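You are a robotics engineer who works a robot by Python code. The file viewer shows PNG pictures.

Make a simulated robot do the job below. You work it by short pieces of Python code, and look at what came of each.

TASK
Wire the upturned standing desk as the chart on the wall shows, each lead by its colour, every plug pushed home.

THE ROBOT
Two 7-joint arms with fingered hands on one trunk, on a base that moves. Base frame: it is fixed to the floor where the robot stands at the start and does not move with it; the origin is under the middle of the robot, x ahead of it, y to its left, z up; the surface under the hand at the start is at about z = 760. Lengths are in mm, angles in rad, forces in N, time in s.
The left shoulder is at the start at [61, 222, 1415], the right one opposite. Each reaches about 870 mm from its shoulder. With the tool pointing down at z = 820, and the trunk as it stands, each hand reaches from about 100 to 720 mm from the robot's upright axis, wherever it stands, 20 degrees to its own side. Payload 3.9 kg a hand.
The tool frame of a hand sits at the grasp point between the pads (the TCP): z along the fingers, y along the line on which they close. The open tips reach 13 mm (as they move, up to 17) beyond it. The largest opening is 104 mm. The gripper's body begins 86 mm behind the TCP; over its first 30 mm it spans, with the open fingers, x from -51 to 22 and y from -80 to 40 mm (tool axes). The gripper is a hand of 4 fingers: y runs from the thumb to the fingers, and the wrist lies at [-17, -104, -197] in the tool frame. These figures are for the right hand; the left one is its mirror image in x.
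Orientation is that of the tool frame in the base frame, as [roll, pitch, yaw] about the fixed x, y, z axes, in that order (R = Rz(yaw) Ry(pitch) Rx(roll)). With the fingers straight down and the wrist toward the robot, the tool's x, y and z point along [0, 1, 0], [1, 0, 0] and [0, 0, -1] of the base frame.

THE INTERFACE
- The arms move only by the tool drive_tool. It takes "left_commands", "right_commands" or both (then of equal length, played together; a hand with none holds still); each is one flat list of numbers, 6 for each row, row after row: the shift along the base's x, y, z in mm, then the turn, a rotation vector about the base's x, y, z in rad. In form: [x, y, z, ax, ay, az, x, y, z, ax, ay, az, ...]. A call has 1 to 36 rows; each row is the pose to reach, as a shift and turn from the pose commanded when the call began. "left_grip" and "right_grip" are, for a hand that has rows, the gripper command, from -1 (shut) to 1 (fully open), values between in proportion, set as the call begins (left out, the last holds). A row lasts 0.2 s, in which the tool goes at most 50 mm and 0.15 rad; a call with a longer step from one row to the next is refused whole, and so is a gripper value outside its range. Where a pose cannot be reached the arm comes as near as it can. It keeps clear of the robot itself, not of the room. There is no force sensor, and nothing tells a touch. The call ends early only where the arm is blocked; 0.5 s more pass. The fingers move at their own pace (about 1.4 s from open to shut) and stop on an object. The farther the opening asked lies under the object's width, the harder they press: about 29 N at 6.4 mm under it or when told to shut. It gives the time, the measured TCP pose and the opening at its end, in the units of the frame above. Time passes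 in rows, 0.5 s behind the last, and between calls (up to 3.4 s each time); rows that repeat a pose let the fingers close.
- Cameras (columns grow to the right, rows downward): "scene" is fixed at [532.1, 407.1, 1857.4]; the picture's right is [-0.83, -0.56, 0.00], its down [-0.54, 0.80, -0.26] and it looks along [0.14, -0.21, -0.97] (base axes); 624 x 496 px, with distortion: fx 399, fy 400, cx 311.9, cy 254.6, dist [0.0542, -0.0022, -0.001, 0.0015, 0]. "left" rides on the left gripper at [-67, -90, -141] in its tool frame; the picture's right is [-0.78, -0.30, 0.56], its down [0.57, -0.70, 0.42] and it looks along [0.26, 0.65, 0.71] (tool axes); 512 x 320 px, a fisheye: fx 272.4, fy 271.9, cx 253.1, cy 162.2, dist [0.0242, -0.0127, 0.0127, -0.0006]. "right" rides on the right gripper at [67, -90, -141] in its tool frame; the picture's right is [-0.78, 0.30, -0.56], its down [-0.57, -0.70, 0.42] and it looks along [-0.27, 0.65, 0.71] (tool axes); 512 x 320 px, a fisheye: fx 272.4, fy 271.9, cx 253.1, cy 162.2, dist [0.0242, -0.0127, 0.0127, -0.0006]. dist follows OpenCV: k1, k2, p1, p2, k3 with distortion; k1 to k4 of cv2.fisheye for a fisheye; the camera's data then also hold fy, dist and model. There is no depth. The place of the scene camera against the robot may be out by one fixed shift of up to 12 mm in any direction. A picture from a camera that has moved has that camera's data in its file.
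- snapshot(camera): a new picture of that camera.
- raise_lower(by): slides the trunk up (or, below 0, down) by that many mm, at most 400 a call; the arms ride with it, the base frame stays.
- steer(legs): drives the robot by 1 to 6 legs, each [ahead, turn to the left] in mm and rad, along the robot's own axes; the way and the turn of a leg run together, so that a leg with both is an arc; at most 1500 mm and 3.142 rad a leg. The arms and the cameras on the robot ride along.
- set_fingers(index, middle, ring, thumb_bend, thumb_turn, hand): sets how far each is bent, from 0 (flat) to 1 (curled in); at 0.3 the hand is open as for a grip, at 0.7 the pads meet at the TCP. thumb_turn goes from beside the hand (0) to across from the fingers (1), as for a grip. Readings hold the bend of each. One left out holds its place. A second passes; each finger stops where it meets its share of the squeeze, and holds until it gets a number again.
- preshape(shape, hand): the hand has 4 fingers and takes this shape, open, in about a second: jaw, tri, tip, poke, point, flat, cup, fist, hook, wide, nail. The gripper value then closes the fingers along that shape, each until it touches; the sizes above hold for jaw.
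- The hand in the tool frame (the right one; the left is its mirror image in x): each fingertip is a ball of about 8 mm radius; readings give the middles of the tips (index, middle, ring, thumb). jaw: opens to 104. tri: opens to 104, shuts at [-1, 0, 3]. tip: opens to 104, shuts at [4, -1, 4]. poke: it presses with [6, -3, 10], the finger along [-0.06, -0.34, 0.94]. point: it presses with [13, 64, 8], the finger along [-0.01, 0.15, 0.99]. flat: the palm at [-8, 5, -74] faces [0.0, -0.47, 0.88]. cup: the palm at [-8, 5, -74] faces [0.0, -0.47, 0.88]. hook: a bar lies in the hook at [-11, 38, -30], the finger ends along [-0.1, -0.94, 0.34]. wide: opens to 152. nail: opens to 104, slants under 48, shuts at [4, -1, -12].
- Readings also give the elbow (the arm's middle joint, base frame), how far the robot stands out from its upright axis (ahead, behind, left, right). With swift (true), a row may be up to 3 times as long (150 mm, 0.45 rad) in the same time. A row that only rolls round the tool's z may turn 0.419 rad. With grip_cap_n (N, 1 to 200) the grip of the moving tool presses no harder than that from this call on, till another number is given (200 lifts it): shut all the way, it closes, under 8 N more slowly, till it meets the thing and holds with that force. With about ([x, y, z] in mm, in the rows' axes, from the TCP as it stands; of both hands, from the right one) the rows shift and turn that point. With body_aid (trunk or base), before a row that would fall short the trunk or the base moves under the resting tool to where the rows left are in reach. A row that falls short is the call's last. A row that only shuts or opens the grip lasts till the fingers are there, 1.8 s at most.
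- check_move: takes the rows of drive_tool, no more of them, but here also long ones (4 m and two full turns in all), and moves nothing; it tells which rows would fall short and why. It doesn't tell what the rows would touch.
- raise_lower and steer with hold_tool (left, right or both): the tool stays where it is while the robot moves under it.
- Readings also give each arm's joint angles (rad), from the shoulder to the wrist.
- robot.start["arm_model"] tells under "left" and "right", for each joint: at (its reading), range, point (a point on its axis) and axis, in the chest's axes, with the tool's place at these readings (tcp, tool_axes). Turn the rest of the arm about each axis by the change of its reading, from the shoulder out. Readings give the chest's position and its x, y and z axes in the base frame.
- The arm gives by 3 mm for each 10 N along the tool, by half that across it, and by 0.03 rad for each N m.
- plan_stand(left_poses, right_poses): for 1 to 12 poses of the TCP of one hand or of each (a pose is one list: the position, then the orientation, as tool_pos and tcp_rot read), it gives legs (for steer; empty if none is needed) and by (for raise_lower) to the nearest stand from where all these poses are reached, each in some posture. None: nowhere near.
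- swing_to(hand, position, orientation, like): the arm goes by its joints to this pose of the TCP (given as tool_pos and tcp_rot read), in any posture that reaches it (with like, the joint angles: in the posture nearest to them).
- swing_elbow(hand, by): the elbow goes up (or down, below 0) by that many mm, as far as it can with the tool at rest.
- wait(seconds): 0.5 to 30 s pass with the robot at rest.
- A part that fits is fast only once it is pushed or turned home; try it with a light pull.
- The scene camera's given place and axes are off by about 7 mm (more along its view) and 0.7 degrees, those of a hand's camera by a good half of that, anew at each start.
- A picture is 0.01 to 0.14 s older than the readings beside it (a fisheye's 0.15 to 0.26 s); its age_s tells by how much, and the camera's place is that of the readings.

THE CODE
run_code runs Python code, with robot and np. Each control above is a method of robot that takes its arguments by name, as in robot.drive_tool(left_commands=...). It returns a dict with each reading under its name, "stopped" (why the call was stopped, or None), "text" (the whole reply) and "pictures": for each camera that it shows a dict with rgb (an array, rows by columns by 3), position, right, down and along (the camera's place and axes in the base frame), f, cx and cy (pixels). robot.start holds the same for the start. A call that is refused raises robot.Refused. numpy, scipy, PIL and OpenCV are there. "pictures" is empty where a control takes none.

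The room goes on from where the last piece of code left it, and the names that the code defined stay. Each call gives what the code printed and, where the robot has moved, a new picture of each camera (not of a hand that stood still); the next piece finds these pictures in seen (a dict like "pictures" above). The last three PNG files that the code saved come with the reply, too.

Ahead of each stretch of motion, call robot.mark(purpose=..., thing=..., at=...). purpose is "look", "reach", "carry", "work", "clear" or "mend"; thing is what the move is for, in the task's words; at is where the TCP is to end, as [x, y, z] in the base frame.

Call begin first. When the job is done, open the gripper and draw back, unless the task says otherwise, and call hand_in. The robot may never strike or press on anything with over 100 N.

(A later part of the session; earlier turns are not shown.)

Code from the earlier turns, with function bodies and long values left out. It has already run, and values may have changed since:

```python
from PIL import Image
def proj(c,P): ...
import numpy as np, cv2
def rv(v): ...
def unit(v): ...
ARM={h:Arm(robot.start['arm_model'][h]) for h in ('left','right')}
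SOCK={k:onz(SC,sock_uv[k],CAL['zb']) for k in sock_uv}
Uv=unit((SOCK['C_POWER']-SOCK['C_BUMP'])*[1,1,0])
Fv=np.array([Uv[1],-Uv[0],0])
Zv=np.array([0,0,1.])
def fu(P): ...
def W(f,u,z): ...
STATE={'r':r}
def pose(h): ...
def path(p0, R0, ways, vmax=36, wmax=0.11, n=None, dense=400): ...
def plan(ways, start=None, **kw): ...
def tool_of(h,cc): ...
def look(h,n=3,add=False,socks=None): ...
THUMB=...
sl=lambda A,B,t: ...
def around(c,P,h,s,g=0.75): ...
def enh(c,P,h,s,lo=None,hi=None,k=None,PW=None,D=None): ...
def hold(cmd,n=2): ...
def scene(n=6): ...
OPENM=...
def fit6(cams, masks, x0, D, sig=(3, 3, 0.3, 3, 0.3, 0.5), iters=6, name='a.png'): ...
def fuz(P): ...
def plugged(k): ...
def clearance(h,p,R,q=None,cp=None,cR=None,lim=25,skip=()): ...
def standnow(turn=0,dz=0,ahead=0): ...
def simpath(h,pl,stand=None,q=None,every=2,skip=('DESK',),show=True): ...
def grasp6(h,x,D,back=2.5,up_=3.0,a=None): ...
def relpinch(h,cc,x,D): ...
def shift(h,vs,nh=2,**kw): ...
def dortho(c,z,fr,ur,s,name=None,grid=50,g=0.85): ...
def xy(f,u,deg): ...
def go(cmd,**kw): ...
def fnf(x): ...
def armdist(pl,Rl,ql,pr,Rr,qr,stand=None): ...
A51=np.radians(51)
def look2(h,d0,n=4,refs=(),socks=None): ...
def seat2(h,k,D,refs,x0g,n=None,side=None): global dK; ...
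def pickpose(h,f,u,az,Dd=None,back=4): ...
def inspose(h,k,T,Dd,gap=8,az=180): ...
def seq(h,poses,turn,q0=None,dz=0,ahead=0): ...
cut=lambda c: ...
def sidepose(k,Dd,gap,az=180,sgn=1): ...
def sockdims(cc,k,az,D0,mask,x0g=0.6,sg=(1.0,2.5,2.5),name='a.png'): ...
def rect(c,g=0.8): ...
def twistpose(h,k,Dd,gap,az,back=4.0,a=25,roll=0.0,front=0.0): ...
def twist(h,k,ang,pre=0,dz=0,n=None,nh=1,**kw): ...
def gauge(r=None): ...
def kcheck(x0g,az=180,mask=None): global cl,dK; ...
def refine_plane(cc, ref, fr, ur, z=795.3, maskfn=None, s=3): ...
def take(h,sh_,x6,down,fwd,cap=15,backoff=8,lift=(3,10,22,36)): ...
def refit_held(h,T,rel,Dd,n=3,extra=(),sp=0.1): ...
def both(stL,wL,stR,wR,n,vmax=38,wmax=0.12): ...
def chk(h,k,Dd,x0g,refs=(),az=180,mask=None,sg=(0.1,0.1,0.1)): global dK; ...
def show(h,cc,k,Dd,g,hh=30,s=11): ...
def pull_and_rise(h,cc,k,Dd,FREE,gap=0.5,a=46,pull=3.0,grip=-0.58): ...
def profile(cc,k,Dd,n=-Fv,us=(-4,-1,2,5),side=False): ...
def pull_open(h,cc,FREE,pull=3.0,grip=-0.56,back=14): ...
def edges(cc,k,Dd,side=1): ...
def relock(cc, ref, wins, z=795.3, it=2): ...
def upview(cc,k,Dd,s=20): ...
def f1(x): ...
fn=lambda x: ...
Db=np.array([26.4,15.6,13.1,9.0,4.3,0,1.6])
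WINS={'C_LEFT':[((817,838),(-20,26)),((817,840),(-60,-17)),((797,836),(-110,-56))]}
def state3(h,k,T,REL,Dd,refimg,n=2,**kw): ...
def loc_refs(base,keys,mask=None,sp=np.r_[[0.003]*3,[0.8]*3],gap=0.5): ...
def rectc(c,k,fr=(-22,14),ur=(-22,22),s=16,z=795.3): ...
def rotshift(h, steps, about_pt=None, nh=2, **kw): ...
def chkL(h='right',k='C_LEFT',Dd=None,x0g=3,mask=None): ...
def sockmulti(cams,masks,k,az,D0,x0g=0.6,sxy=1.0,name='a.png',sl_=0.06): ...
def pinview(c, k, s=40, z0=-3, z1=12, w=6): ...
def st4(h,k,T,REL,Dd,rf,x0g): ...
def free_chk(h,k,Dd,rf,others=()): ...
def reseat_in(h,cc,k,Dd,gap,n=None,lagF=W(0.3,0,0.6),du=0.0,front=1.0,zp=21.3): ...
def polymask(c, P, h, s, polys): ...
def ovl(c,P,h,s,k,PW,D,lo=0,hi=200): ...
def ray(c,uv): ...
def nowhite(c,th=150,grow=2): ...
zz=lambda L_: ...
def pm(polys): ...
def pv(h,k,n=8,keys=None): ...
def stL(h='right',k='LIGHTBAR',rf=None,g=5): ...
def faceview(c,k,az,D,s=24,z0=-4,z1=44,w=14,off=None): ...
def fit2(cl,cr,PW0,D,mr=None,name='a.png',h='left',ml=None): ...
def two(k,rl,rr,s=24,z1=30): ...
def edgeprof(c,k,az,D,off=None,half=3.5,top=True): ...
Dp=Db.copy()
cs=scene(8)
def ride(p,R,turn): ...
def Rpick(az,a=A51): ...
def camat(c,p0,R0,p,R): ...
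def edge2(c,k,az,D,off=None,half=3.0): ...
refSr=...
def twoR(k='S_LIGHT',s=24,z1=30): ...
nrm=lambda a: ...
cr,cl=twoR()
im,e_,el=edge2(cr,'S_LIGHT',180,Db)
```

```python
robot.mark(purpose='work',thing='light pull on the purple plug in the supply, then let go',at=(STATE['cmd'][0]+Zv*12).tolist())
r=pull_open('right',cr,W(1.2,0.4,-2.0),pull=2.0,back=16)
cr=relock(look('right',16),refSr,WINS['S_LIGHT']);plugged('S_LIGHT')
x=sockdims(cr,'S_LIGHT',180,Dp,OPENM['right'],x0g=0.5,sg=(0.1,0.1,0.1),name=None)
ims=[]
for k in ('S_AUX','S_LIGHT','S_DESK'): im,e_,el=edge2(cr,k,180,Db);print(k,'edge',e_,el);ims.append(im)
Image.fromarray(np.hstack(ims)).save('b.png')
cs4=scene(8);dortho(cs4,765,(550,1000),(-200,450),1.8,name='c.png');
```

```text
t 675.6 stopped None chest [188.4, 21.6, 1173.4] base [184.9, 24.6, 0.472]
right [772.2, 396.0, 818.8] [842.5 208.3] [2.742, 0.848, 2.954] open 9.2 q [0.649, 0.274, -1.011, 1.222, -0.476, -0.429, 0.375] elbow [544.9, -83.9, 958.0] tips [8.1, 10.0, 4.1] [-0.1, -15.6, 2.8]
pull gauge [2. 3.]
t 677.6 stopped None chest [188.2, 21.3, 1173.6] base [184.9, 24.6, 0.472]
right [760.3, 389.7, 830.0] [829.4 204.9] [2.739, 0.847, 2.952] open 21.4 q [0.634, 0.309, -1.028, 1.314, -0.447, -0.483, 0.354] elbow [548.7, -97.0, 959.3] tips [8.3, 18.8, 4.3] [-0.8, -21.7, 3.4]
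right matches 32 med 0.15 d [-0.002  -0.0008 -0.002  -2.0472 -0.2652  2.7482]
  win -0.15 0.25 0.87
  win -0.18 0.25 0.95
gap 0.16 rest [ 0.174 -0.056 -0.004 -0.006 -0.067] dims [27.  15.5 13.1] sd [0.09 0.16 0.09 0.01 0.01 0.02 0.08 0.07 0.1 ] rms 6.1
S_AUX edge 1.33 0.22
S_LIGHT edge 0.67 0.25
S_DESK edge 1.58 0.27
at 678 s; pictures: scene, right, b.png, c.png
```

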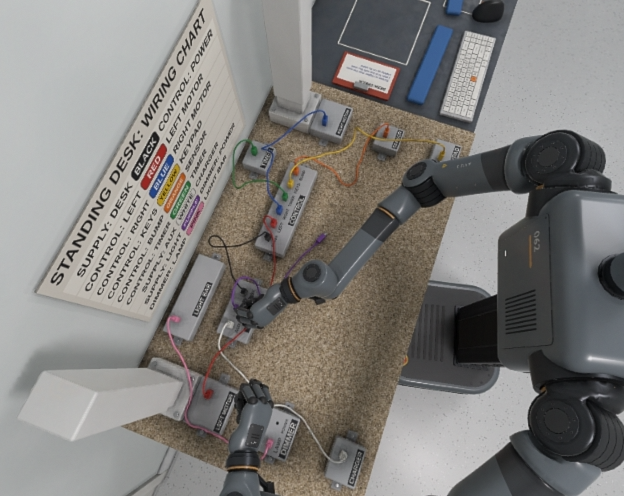

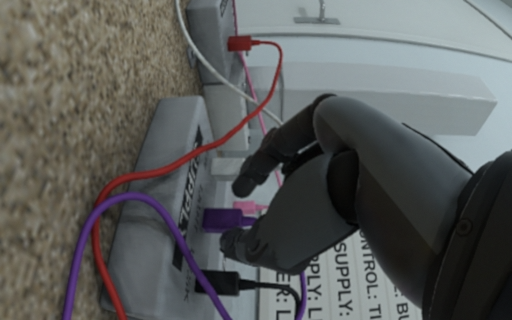

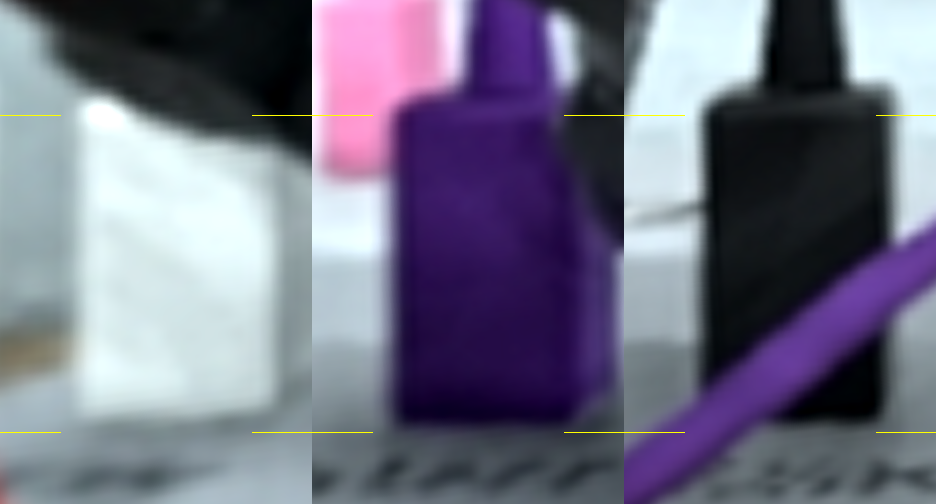

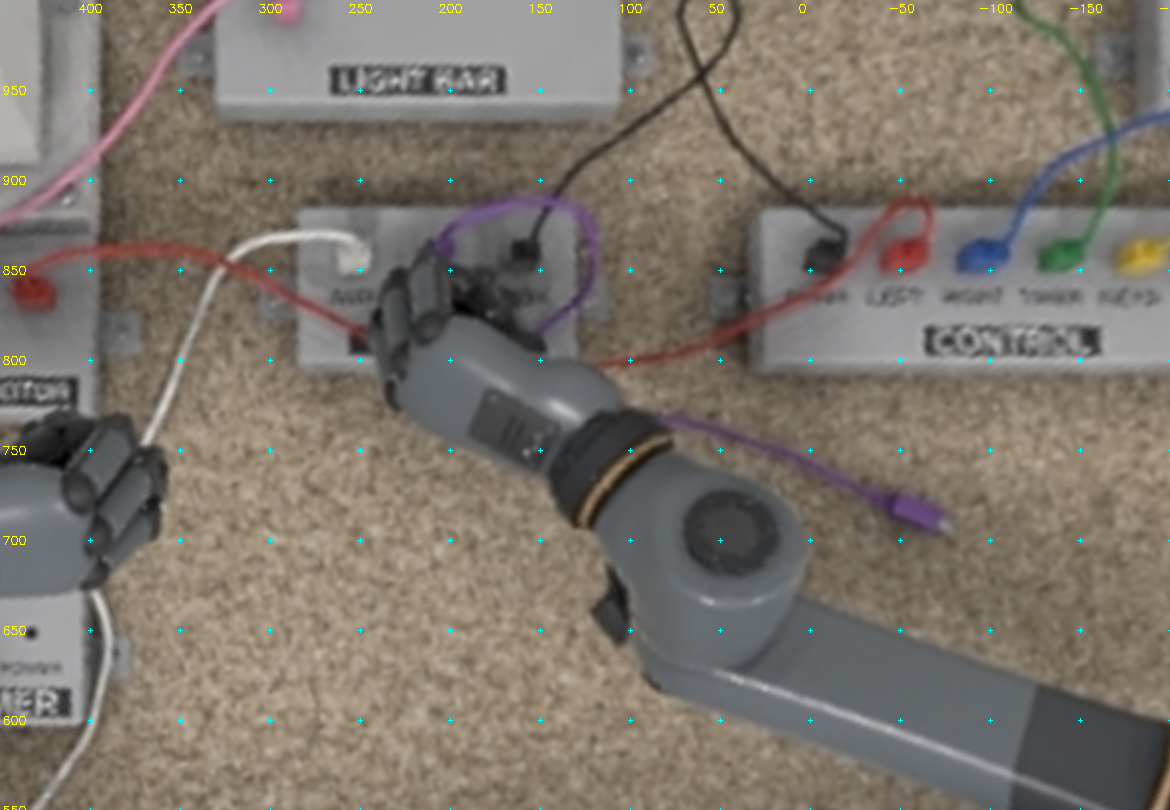

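```python
x2=fit6([cs4],[None],np.r_[xy(716,-60,-115),0,0,0],Db,sig=(4,4,0.4,0.3,0.03,0.03),name='a.png',iters=8);print(fu(np.r_[x2[:2],0]),np.degrees(x2[2]-0.231))
cp,cR=standnow()
for daz in (0,8,15):
    for a in (A51,np.radians(58)):
        xx=x2.copy();xx[2]+=np.radians(daz)
        pg2,Rg2,_=grasp6('left',xx,Db,back=5,up_=2.6,a=a)
        q,e=ARM['left'].ik(cR.T@(pg2-cp),cR.T@Rg2,np.array([1.0,0.3,-1.5,1.4,0.55,-0.5,1.6]),it=50,null=0.02)
        print(daz,round(np.degrees(a)),np.round(q,2),round(e),np.round(fuz(cp+cR@ARM['left'].fk(q,True)[2][3])),'wrist',np.round(fuz(pg2+Rg2@np.array([17,-104,-197]))),clearance('left',pg2,Rg2,q,cp,cR,lim=45,skip=('DESK',)))
```

```text
fit [709.51 107.44  -1.73  -0.01   0.01  -0.  ] sd [0.28 0.51 0.03 0.3  0.03 0.03] rms [7.22]
[715.2 -58.2] -112.20312388729555
0 51 [ 1.04  0.52 -1.57  1.57  0.8  -0.4   1.43] 0 [ 445.  345. 1054.] wrist [661.  99. 925.] {'CONTROL': ('palmR', 12)}
0 58 [ 1.04  0.51 -1.55  1.59  0.68 -0.53  1.47] 0 [ 446.  341. 1052.] wrist [653.  81. 939.] {'CONTROL': ('ring1', 18)}
8 51 [ 0.9   0.51 -1.45  1.61  0.55 -0.53  1.61] 0 [ 421.  347. 1021.] wrist [639.  90. 925.] {'CONTROL': ('idx3', 19)}
8 58 [ 0.93  0.49 -1.47  1.63  0.49 -0.66  1.63] 0 [ 429.  340. 1025.] wrist [635.  71. 939.] {'CONTROL': ('idx3', 20)}
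15 51 [ 0.8   0.49 -1.38  1.63  0.38 -0.64  1.74] 0 [404. 343. 998.] wrist [622.  80. 925.] {'CONTROL': ('idx3', 22)}
15 58 [ 0.84  0.46 -1.41  1.65  0.35 -0.77  1.74] 0 [ 415.  335. 1004.] wrist [619.  60. 939.] {'CONTROL': ('idx3', 23)}
at 678 s; pictures: a.png
```

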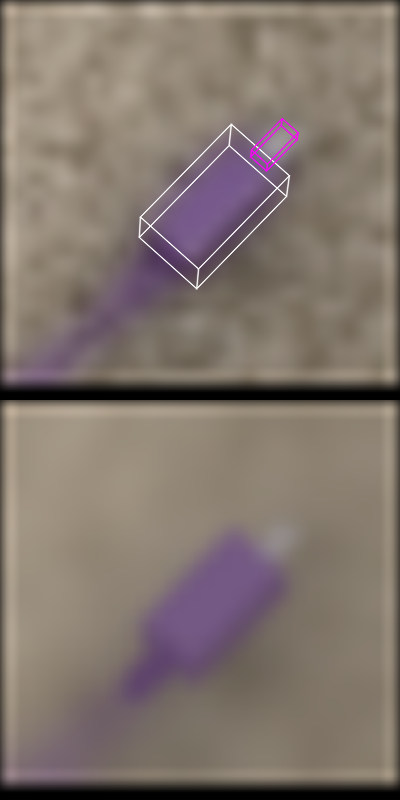

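```python
pR,RR=tool_of('right',cr)
Rb=rv(Zv*0.06)@rv(-Fv*0.06)@RR;pb=W(768,185,892)
c2=camat(cr,pR,RR,pb,Rb);print('cam',np.round(fuz(c2['position'])),{k:(np.round(proj(c2,SOCK[k])).tolist(),round(proj(c2,SOCK[k]+Zv*30)[0])) for k in ('S_AUX','S_LIGHT','S_DESK','LIGHTBAR')})
robot.mark(purpose='clear',thing='purple plug in the supply',at=W(560,-260,950).tolist())
r=go(hold(plan({'right':[(pR-RR[:,2]*25+Zv*14,RR),(pb,Rb)]},start={'right':(pR,RR)}),1))
cV=look('right',30)
Image.fromarray(np.rot90(enh(cV,W(880,225,805),75,8)).copy()).save('b.png')
Image.fromarray(np.vstack([dortho(c__,795.3,(785,1010),(125,335),2.6,grid=10) for c__ in (cs,cV)])).save('a.png')
```

```text
cam [613.  98. 913.] {'S_AUX': ([171.0, 189.0], 197), 'S_LIGHT': ([160.0, 225.0], 187), 'S_DESK': ([148.0, 266.0], 177), 'LIGHTBAR': ([202.0, 220.0], 221)}
t 679.0 stopped None chest [188.3, 21.4, 1173.5] base [184.9, 24.6, 0.472]
right [703.8, 356.4, 896.7] [766.8 185.4] [2.825, 0.872, 3.077] open 21.4 q [0.665, 0.522, -1.119, 1.773, -0.204, -0.756, 0.195] elbow [574.0, -143.3, 978.8] tips [8.3, 18.8, 4.3] [-0.8, -21.7, 3.4]
right matches 82 med 0.11 d [ 0.0006  0.0076  0.003  -2.0335 -1.2746  1.3754]
at 679 s; pictures: scene, right, b.png, a.png
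```

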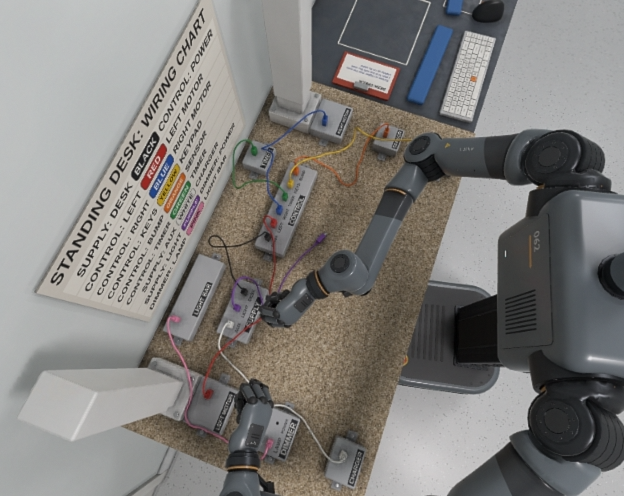

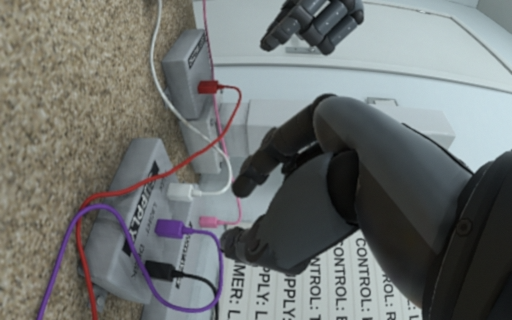

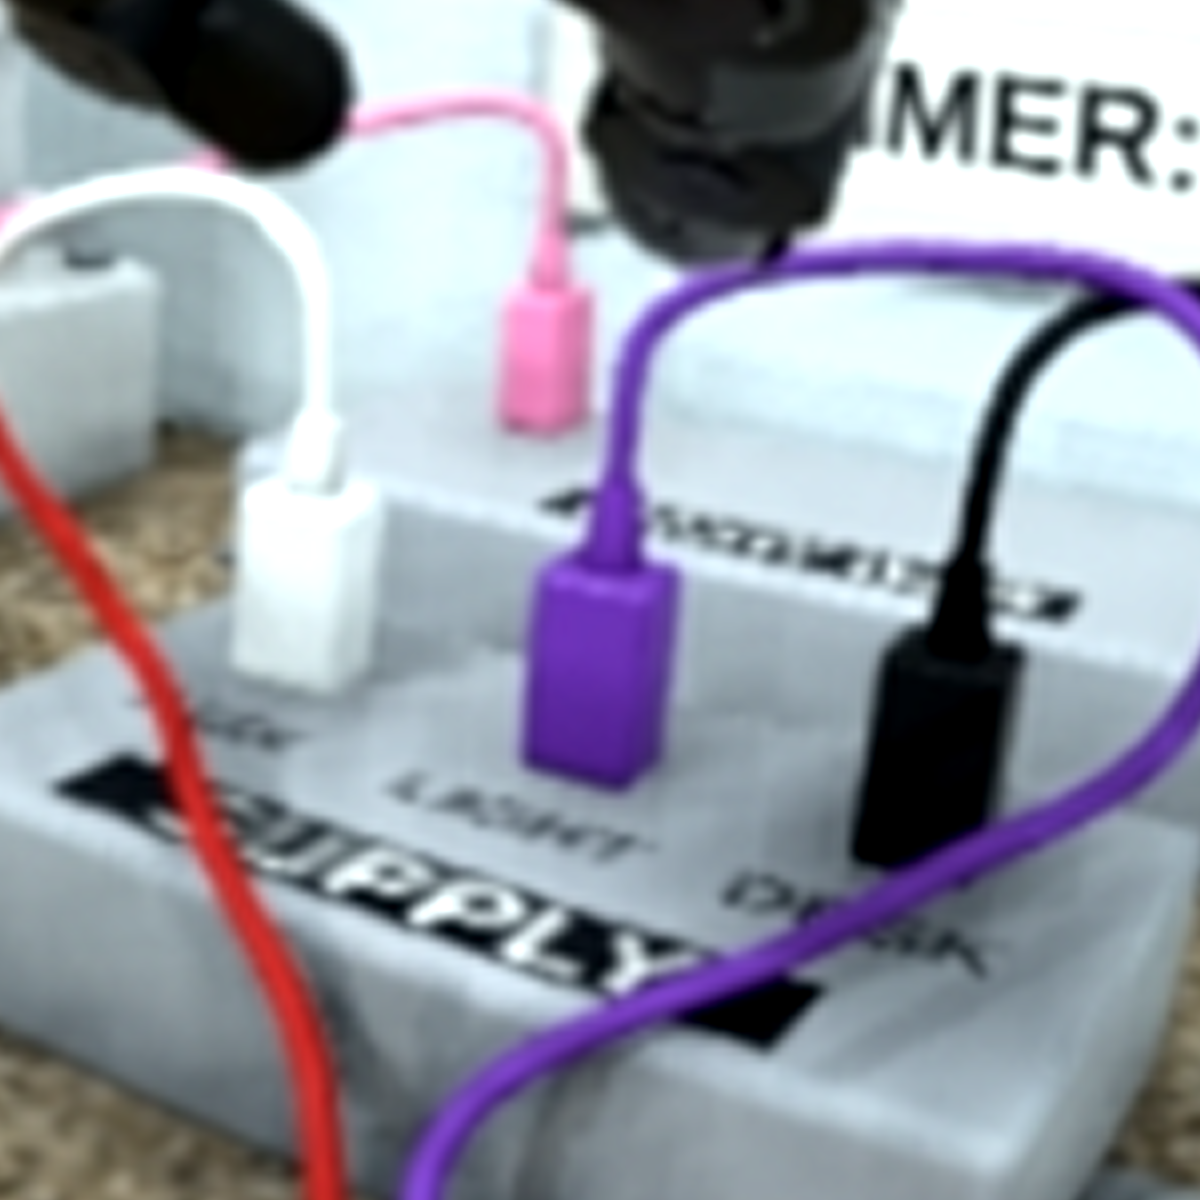

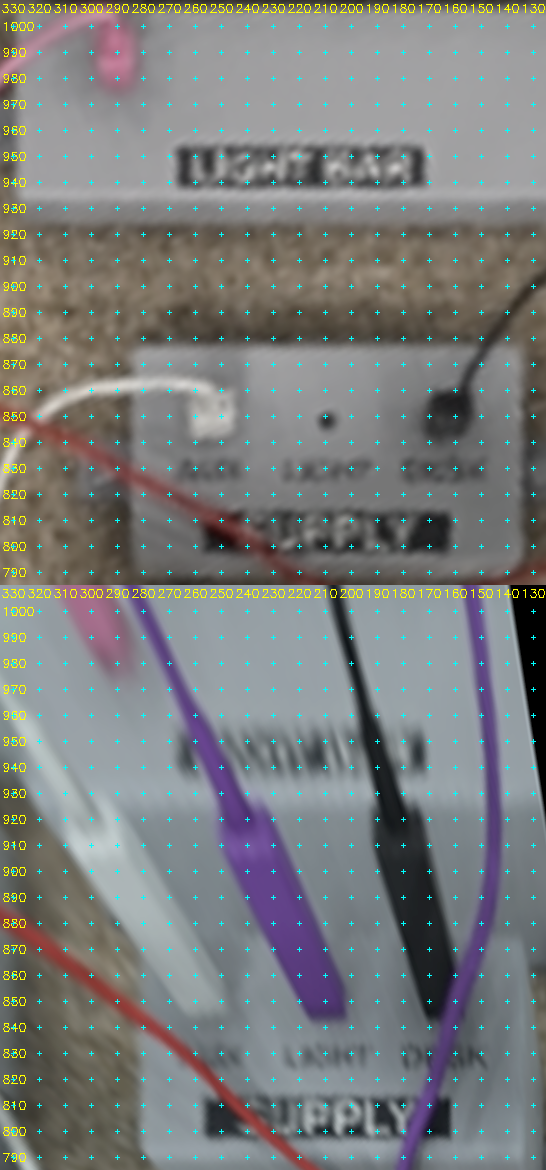

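```python
cV2=relock(cV,cs,[((820,838),(188,230)),((795,817),(186,232)),((820,838),(236,268)),((933,957),(195,240))])
ims=[]
Dn=Dp.copy();Dn[1],Dn[2]=13.1,15.6
for k,Dd,az in (('S_AUX',Dp,180),('S_LIGHT',Dp,180),('S_DESK',Dp,180),('LIGHTBAR',Dn,175)):
    im,e_,el=edge2(cV2,k,az,Dd,half=2.0);ims.append(im);print(k,'edge',e_,el,end=' ')
    mk=OPENM['right'].copy()
    if k=='S_DESK':
        g=cV2['rgb'].astype(np.float32);mk&=cv2.dilate(((g[...,2]-g[...,1])>22).astype(np.uint8),np.ones((5,5)))==0
    sockdims(cV2,k,az,Dd,mk,x0g=0.4,sg=(0.1,0.1,0.1),name=None)
Image.fromarray(cv2.resize(np.hstack(ims),None,fx=1.3,fy=1.3)).save('b.png')
```

```text
win -0.15 0.05 0.89
  win -0.22 -0.05 0.89
  win -0.55 0.08 0.72
  win -0.22 -0.42 0.57
S_AUX edge 2.17 0.42 gap 3.45 rest [-0.035  0.046  0.004  0.001 -0.132] dims [27.1 15.6 13.1] sd [0.3  0.19 0.17 0.02 0.01 0.09 0.1  0.1  0.1 ] rms 10.1
S_LIGHT edge 1.17 0.45 gap 0.22 rest [ 0.203 -0.018  0.018 -0.014 -0.069] dims [26.9 15.6 13. ] sd [0.14 0.17 0.11 0.01 0.01 0.02 0.09 0.09 0.1 ] rms 7.7
S_DESK edge 1.5 0.48 gap -0.46 rest [-0.029 -0.059  0.028 -0.017 -0.1  ] dims [27.1 15.5 13.1] sd [0.17 0.18 0.11 0.01 0.01 0.02 0.1  0.09 0.1 ] rms 5.7
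LIGHTBAR edge 0.92 0.28 gap 0.67 rest [-0.029 -0.007  0.013  0.015 -0.066] dims [27.1 13.1 15.6] sd [0.21 0.18 0.14 0.02 0.01 0.04 0.1  0.1  0.1 ] rms 7.7
at 679 s; pictures: b.png
```

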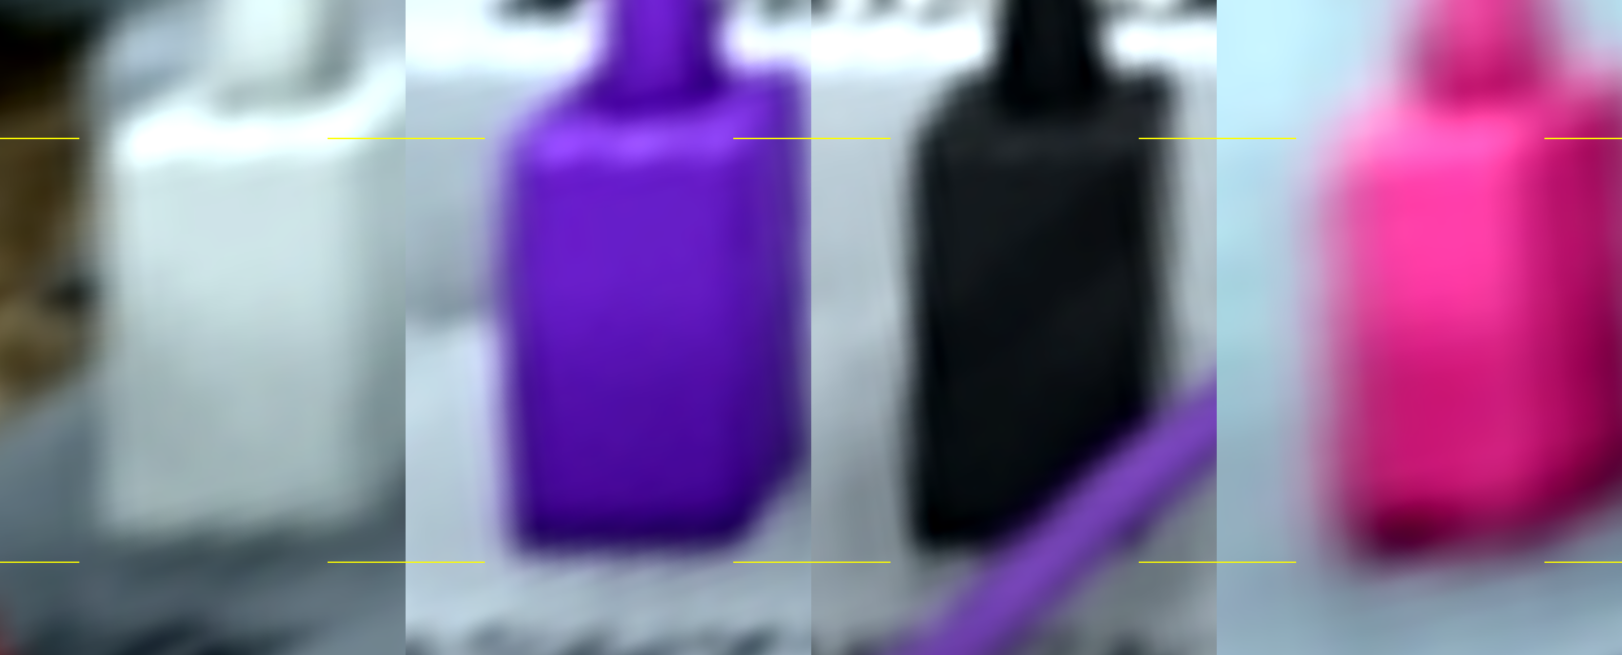

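```python
def topview(c,k,s=20,z0=20,z1=48,w=11,off=0):
    d=np.array(c['position'])-SOCK[k];d[2]=0;d=unit(d);l=np.cross(Zv,d)
    zz_=np.arange(z1,z0,-1/s);ll=np.arange(-w,w,1/s);P=SOCK[k]+d*off+l*ll[None,:,None]+Zv*zz_[:,None,None];uv=proj(c,P).astype(np.float32)
    raw=cv2.remap(c['rgb'].astype(np.float32),uv[...,0],uv[...,1],cv2.INTER_CUBIC);lo,hi=np.percentile(raw,1),np.percentile(raw,99.5)
    im=np.clip((raw-lo)/(hi-lo)*255,0,255).astype(np.uint8).copy()
    for z_ in range(z0+2,z1,2): y=int((z1-z_)*s);cv2.line(im,(0,y),(14,y),(255,255,0),1);cv2.putText(im,str(z_),(16,y+4),0,0.4,(255,255,0),1)
    return im,raw,zz_,ll
ims=[]
for k in ('S_AUX','S_LIGHT','S_DESK'):
    im,raw,zz_,ll=faceview(cV2,k,180,Dp,s=20,z0=20,z1=34);pr=raw[:,np.abs(ll+1)<3].mean((1,2));pr=cv2.GaussianBlur(pr[:,None],(0,0),4)[:,0]
    sel=(zz_>24)&(zz_<29);g=np.gradient(pr);print(k,'highlight peak',round(zz_[sel][pr[sel].argmax()],2),'lower edge of highlight',round(zz_[sel][g[sel].argmin()],2))
    ims.append(topview(cV2,k)[0])
Image.fromarray(np.hstack(ims)).save('b.png')
```

```text
S_AUX highlight peak 27.15 lower edge of highlight 26.0
S_LIGHT highlight peak 26.85 lower edge of highlight 25.7
S_DESK highlight peak 26.7 lower edge of highlight 25.75
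at 679 s; pictures: b.png
```

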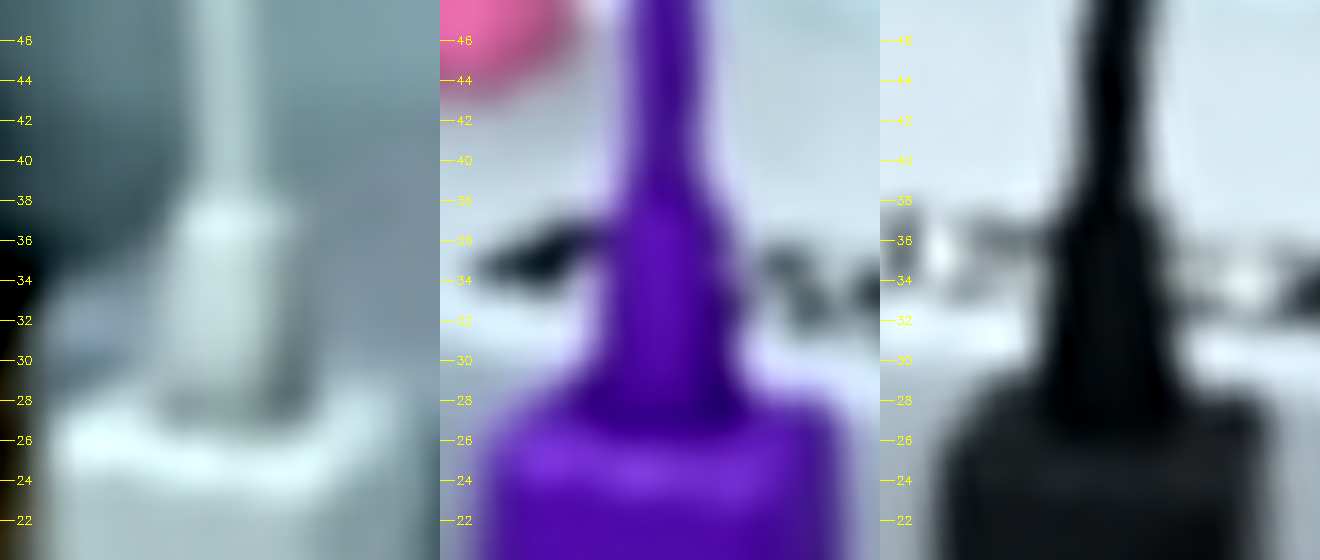

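```python
cl=look('left',3);pL,RL=tool_of('left',cl);pR,RR=pose('right')
A54=np.radians(54);xx=x2.copy();xx[2]+=np.radians(3)
pg2,Rg2,_=grasp6('left',xx,Db,back=5,up_=2.6,a=A54);ph2=pg2+Zv*18
waysL=[(W(712,230,918),sl(RL,Rg2,0.42)),(W(706,20,865),sl(RL,Rg2,0.9)),(ph2+Zv*22+Uv*5-Fv*3,Rg2),(ph2,Rg2)]
waysR=[(W(690,-20,935),RR),(W(600,-270,950),rv(-Zv*0.25)@RR)]
cmd=hold(plan({'left':waysL,'right':waysR},start={'left':(pL,RL),'right':(pR,RR)},wmax=0.12),2);n=len(cmd['left_commands'])//6-2
cp,cR=standnow();qa=np.array(STATE['r']['left_joint angles']);qb=np.array(STATE['r']['right_joint angles']);dm=[]
for (p1,R1),(p2,R2) in zip(path(pL,RL,waysL,n=n,wmax=0.12),path(pR,RR,waysR,n=n,wmax=0.12)):
    qa,_=ARM['left'].ik(cR.T@(p1-cp),cR.T@R1,qa,it=10,null=0.02);qb,_=ARM['right'].ik(cR.T@(p2-cp),cR.T@R2,qb,it=10,null=0.02);dm.append(armdist(p1,R1,qa,p2,R2,qb)[0])
print(n,dm);simpath('left',path(pL,RL,waysL,wmax=0.12),every=3)
c_=plan({'left':waysL+[(pg2-Zv*3,Rg2)],'right':waysR},start={'left':(pL,RL),'right':(pR,RR)},wmax=0.12);print(robot.check_move(**c_)['text'].split('\n')[0][:300])
```

```text
left matches 152 med 0.1 d [ 0.0002  0.0034  0.0005  0.4426  2.3029 -1.8629]
20 [116, 120, 124, 127, 131, 135, 140, 145, 151, 156, 162, 168, 174, 181, 185, 181, 174, 174, 184, 193]
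0 [734. 367. 908.] [ 0.6   0.96 -0.62  1.02 -0.75  1.33  0.66] e 0 elb [ 316.  454. 1050.] {}
3 [723. 311. 916.] [ 0.52  1.04 -0.64  1.33 -0.76  1.04  1.11] e 0 elb [ 288.  466. 1054.] {}
6 [714. 248. 918.] [ 0.55  1.11 -0.75  1.55 -0.84  0.77  1.6 ] e 0 elb [ 285.  473. 1069.] {}
9 [707. 178. 914.] [ 0.74  1.15 -1.01  1.69 -0.98  0.52  2.19] e 0 elb [ 311.  476. 1100.] {}
12 [704. 100. 895.] [ 1.14  1.09 -1.47  1.72 -1.16  0.29  2.92] e 0 elb [ 375.  457. 1152.] {}
15 [706.  21. 865.] [ 1.61  0.8  -2.09  1.73 -0.42 -0.06  2.88] e 0 elb [ 458.  381. 1224.] {}
18 [716. -46. 800.] [ 1.49  0.52 -2.07  1.57  0.07 -0.18  2.63] e 0 elb [ 491.  325. 1166.] {}
19 [718. -48. 787.] [ 1.43  0.51 -2.03  1.54  0.13 -0.19  2.52] e 0 elb [ 489.  324. 1149.] {'CONTROL': ('ring1', 22)}
right hand would fall short: row 18 (row 18: joint 1, 4 at its end (1 is at the shoulder); short by 15.0 mm and 0.017 rad; another posture of the arm reaches the last pose; with body_aid the robot looks for a place from which the rows are in reach)
at 679 s; pictures: scene
```

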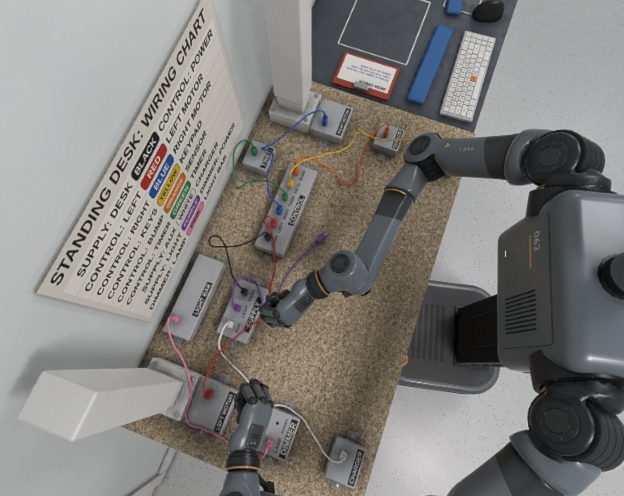

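```python
waysR=[(W(715,-10,940),RR),(W(700,-250,960),rv(-Zv*0.25)@RR)]
c_=plan({'left':waysL+[(pg2-Zv*3,Rg2)],'right':waysR},start={'left':(pL,RL),'right':(pR,RR)},wmax=0.12);print(robot.check_move(**c_)['text'][:400])
qb=simpath('right',path(pR,RR,waysR),every=4)
print(armdist(pg2,Rg2,np.array([1.43,0.51,-2.03,1.54,0.13,-0.19,2.52]),*waysR[-1],qb))
```

```text
every row is in reach
left fingertips at the last pose, as now bent (base frame): [[729.0, 108.0, 765.0], [706.0, 150.0, 798.0], [701.0, 170.0, 794.0], [689.0, 111.0, 766.0]]
right fingertips at the last pose, as now bent (base frame): [[738.0, -64.0, 953.0], [708.0, -94.0, 994.0], [713.0, -101.0, 1013.0], [739.0, -104.0, 952.0]]
0 [762. 172. 901.] [ 0.65  0.56 -1.11  1.83 -0.2  -0.77  0.19] e 0 elb [ 525. -285.  982.] {}
4 [729.  50. 930.] [ 0.43  0.98 -0.99  2.24 -0.16 -0.72  0.2 ] e 0 elb [ 480. -404. 1020.] {}
8 [703. -79. 948.] [-0.07  1.41 -0.58  2.45 -0.31 -0.5   0.46] e 0 elb [ 388. -495. 1109.] {}
12 [ 699. -212.  959.] [-0.91  1.34  0.23  2.4  -0.46 -0.19  0.61] e 0 elb [ 267. -512. 1151.] {}
14 [ 700. -250.  960.] [-1.01  1.27  0.34  2.37 -0.45 -0.1   0.61] e 0 elb [ 240. -509. 1153.] {}
(167, 'cam', 'idx3')
at 679 s; pictures: scene
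```

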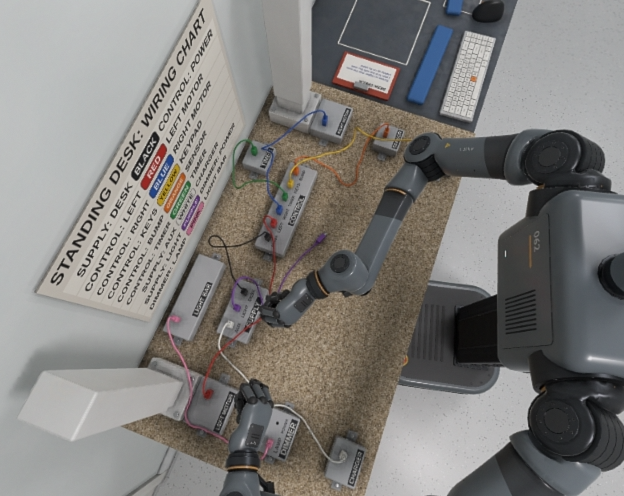

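```python
waysR=[(W(740,0,930),rv(-Zv*0.15)@RR),(W(750,-215,935),rv(-Zv*0.5)@RR)]
c_=plan({'left':waysL+[(pg2-Zv*3,Rg2)],'right':waysR},start={'left':(pL,RL),'right':(pR,RR)},wmax=0.12);t_=robot.check_move(**c_)['text'].split('\n')[0];print(t_)
qb=simpath('right',path(pR,RR,waysR),every=40);ad=armdist(pg2+Zv*30,Rg2,np.array([1.43,0.51,-2.03,1.54,0.13,-0.19,2.52]),*waysR[-1],qb);print(ad)
if 'every' in t_ and ad[0]>70:
    robot.mark(purpose='reach',thing='free plug of the purple lead',at=pg2.tolist())
    r=go(hold(plan({'left':waysL,'right':waysR},start={'left':(pL,RL),'right':(pR,RR)},wmax=0.12),2),left_grip=-0.56)
    cl=look('left',6)
    xb=fit6([cl,cs4],[OPENM['left'],None],x2,Db,sig=(3,3,0.3,0.3,0.03,0.03))
    print(fu(np.r_[xb[:2],0]),np.degrees(xb[2]-0.231));relpinch('left',cl,xb,Db)
    Image.fromarray(around(cl,np.r_[xb[:2],765],50,8)).save('b.png')
```

```text
every row is in reach
0 [763. 170. 901.] [ 0.65  0.56 -1.11  1.83 -0.2  -0.78  0.19] e 0 elb [ 524. -284.  981.] {}
12 [ 750. -215.  935.] [-0.41  1.43 -0.25  2.34 -0.41 -0.64  0.72] e 0 elb [ 344. -508. 1127.] {}
(117, 'cam', 'palmI')
t 683.7 stopped None chest [188.4, 21.1, 1173.1] base [184.9, 24.6, 0.472]
left [709.9, 112.4, 787.0] [716.8 -53.5] [-3.007, 0.598, 1.746] open 23.4 q [1.482, 0.476, -2.091, 1.503, -0.075, -0.155, 2.787] elbow [410.3, 419.8, 1161.3] tips [-8.7, 17.5, 3.8] [-0.4, -21.4, 2.5]
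right [779.3, -38.8, 932.5] [ 749.6 -216.6] [2.828, 0.873, 2.577] open 21.4 q [-0.417, 1.419, -0.251, 2.335, -0.414, -0.639, 0.709] elbow [451.0, -411.9, 1124.7] tips [8.3, 18.8, 4.3] [-0.8, -21.7, 3.4]
left matches 288 med 0.1 d [-0.003   0.0038 -0.0016 -1.8175 -0.66   -0.7064]
fit [709.26 107.7   -1.7   -0.04   0.03   0.02] sd [0.13 0.12 0.01 0.25 0.02 0.02] rms [10.61, 7.33]
[715.  -57.9] -110.91729235873004
pinch rel plug [-1.55  1.18 21.73] height 28.28 ball line [-0.028  0.999 -0.018]
at 684 s; pictures: scene, right, left, a.png, b.png
```

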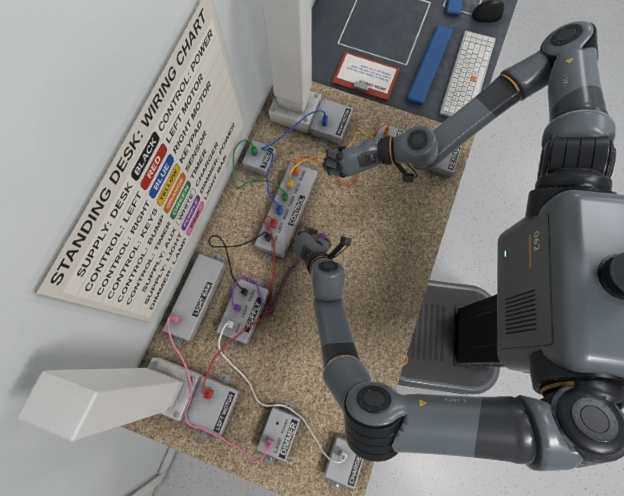

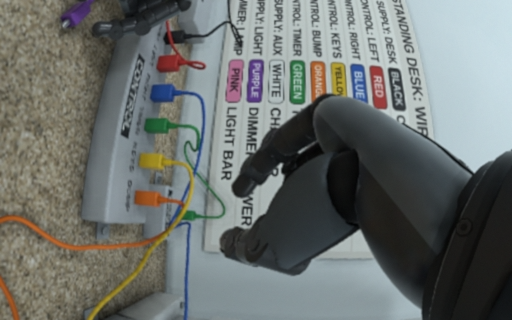

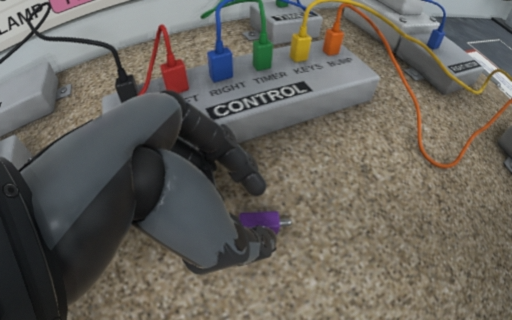

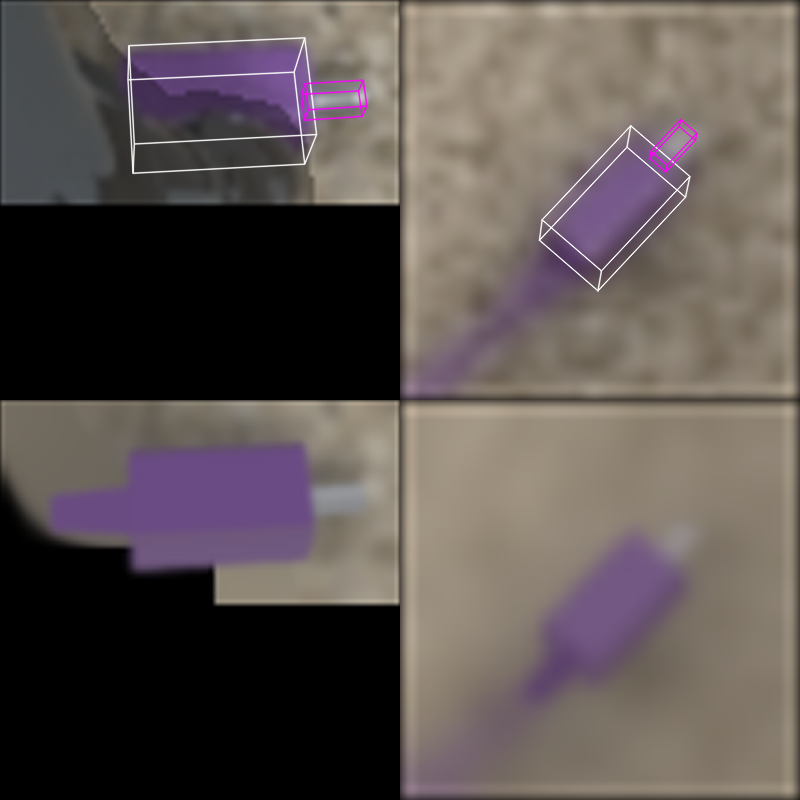

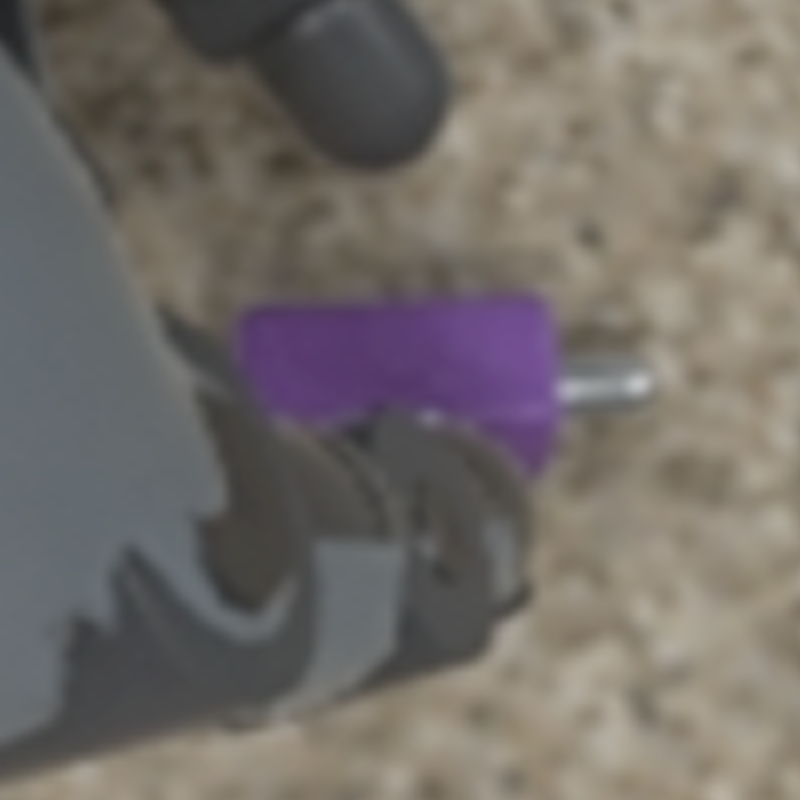

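```python
import inspect
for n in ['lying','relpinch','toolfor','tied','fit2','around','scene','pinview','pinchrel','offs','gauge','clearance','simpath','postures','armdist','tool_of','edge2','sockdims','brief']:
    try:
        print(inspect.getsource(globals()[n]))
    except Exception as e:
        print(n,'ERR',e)
cl=look('left',5)
x_w=fit6([cl],[OPENM['left']],xb,Db,sig=(2,2,0.2,0.3,0.04,0.03),name='a.png')
x_n=fit6([cl],[OPENM['left']],xb,Dn,sig=(2,2,0.2,0.3,0.04,0.03),name='c.png')
Image.fromarray(around(cl,np.r_[xb[:2],765],50,8)).save('b.png')
```

```text
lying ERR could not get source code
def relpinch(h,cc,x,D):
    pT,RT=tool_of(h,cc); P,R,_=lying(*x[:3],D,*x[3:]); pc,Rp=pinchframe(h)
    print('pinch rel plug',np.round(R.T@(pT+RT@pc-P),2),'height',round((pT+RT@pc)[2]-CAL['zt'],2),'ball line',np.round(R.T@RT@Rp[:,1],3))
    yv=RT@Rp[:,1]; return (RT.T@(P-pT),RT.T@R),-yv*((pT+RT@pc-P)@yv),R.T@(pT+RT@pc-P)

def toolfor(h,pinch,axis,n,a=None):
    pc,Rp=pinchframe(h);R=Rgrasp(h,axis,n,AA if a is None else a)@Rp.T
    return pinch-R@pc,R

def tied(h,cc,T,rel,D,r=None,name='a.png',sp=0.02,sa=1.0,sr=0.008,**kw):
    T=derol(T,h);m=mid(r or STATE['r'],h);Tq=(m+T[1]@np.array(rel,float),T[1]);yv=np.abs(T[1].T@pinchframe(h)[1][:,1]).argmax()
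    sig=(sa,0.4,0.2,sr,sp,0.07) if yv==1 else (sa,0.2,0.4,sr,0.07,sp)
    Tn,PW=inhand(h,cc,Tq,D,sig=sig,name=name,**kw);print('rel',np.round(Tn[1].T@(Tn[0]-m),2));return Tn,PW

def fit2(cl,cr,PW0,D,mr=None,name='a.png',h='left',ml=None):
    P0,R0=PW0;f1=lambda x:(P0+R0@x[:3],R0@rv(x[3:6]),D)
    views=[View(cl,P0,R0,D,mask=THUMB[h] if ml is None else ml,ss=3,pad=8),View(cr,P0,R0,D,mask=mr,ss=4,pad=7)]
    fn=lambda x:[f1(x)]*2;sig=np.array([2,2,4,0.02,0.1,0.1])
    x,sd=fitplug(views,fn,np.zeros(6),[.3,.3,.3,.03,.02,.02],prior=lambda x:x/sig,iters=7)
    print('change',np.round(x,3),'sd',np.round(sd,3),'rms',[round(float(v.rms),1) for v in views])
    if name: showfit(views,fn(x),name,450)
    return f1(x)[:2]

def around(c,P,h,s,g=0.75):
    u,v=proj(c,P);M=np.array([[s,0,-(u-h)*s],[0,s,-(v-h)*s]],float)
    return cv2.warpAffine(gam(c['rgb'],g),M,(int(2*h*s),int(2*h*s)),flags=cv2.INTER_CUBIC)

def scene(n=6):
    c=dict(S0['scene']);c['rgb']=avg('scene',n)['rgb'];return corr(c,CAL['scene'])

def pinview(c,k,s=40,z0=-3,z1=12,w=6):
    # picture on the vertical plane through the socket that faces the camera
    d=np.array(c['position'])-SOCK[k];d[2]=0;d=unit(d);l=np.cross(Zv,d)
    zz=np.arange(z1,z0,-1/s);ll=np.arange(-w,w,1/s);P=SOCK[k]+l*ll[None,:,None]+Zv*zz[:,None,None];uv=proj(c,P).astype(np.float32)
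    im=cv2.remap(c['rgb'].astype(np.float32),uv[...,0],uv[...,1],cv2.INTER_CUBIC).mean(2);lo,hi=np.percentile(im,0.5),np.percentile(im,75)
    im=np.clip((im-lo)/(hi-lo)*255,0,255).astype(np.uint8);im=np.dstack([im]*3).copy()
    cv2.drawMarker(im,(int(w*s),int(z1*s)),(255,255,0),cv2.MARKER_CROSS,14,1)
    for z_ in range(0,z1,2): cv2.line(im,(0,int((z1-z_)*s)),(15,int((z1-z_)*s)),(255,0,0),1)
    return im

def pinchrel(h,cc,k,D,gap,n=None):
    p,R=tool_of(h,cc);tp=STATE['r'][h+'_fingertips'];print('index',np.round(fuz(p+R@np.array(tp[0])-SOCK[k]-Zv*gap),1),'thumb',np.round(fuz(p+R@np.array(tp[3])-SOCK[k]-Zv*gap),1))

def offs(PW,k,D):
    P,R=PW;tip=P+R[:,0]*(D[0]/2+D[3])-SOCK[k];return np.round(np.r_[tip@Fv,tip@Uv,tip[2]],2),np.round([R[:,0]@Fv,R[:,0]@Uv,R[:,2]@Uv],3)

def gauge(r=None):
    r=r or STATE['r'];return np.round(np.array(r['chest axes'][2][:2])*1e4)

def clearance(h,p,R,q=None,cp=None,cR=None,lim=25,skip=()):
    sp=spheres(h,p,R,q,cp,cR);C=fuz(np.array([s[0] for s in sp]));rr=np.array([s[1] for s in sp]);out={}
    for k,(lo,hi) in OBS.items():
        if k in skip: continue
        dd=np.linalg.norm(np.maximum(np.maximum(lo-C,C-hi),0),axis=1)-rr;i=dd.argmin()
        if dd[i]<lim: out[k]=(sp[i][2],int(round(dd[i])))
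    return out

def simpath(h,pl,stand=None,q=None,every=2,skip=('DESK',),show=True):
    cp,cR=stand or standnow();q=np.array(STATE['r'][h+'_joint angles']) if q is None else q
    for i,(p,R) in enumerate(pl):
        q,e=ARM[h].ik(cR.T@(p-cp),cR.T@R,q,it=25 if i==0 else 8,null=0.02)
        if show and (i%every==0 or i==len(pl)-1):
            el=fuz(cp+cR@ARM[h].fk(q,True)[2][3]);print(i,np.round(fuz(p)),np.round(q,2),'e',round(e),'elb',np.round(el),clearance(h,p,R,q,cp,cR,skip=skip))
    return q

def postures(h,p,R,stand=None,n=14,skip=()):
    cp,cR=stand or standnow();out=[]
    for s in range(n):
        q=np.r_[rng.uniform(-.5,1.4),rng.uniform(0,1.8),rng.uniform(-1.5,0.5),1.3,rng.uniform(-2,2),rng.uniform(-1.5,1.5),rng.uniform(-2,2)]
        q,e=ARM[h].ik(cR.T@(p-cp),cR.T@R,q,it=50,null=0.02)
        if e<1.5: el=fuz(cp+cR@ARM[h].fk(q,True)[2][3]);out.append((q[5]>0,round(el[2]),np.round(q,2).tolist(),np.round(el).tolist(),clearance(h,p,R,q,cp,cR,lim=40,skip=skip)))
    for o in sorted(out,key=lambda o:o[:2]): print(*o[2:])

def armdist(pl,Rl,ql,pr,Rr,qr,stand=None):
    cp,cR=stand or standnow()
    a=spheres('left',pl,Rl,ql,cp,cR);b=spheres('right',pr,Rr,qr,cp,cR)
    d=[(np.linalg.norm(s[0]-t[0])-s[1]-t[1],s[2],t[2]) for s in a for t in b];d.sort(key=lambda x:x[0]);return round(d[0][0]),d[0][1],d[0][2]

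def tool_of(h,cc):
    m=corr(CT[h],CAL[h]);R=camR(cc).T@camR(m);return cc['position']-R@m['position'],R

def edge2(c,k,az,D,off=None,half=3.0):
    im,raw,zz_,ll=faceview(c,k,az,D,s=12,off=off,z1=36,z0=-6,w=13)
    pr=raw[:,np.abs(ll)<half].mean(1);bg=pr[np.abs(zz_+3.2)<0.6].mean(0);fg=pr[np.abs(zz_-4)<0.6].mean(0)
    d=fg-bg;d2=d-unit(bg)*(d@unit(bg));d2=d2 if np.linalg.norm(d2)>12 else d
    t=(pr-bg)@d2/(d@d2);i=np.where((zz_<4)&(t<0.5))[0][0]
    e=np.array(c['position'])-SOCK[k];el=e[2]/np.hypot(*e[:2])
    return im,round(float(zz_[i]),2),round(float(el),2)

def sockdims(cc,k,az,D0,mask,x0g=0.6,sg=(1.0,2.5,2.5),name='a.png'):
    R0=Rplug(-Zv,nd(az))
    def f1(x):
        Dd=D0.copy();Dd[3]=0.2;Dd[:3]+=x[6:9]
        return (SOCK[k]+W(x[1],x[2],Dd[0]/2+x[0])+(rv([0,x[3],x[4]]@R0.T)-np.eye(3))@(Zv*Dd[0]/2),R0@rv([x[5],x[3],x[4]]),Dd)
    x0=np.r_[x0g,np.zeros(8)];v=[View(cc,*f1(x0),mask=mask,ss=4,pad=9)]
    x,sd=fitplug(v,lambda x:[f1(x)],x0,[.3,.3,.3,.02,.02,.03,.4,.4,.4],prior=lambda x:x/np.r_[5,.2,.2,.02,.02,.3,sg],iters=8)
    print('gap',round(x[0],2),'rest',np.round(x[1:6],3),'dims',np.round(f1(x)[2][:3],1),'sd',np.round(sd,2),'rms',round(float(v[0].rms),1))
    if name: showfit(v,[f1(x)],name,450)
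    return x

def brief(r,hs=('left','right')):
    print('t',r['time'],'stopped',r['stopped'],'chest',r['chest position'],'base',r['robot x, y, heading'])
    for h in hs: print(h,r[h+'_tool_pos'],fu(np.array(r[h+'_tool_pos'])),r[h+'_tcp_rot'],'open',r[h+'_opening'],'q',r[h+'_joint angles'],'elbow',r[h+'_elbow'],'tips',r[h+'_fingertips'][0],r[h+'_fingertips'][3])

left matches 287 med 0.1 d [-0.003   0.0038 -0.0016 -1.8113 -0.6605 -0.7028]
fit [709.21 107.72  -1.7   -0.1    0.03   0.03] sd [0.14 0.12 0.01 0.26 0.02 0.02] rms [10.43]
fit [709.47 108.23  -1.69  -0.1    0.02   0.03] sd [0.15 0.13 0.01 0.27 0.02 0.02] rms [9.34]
at 684 s; pictures: a.png, c.png, b.png
```

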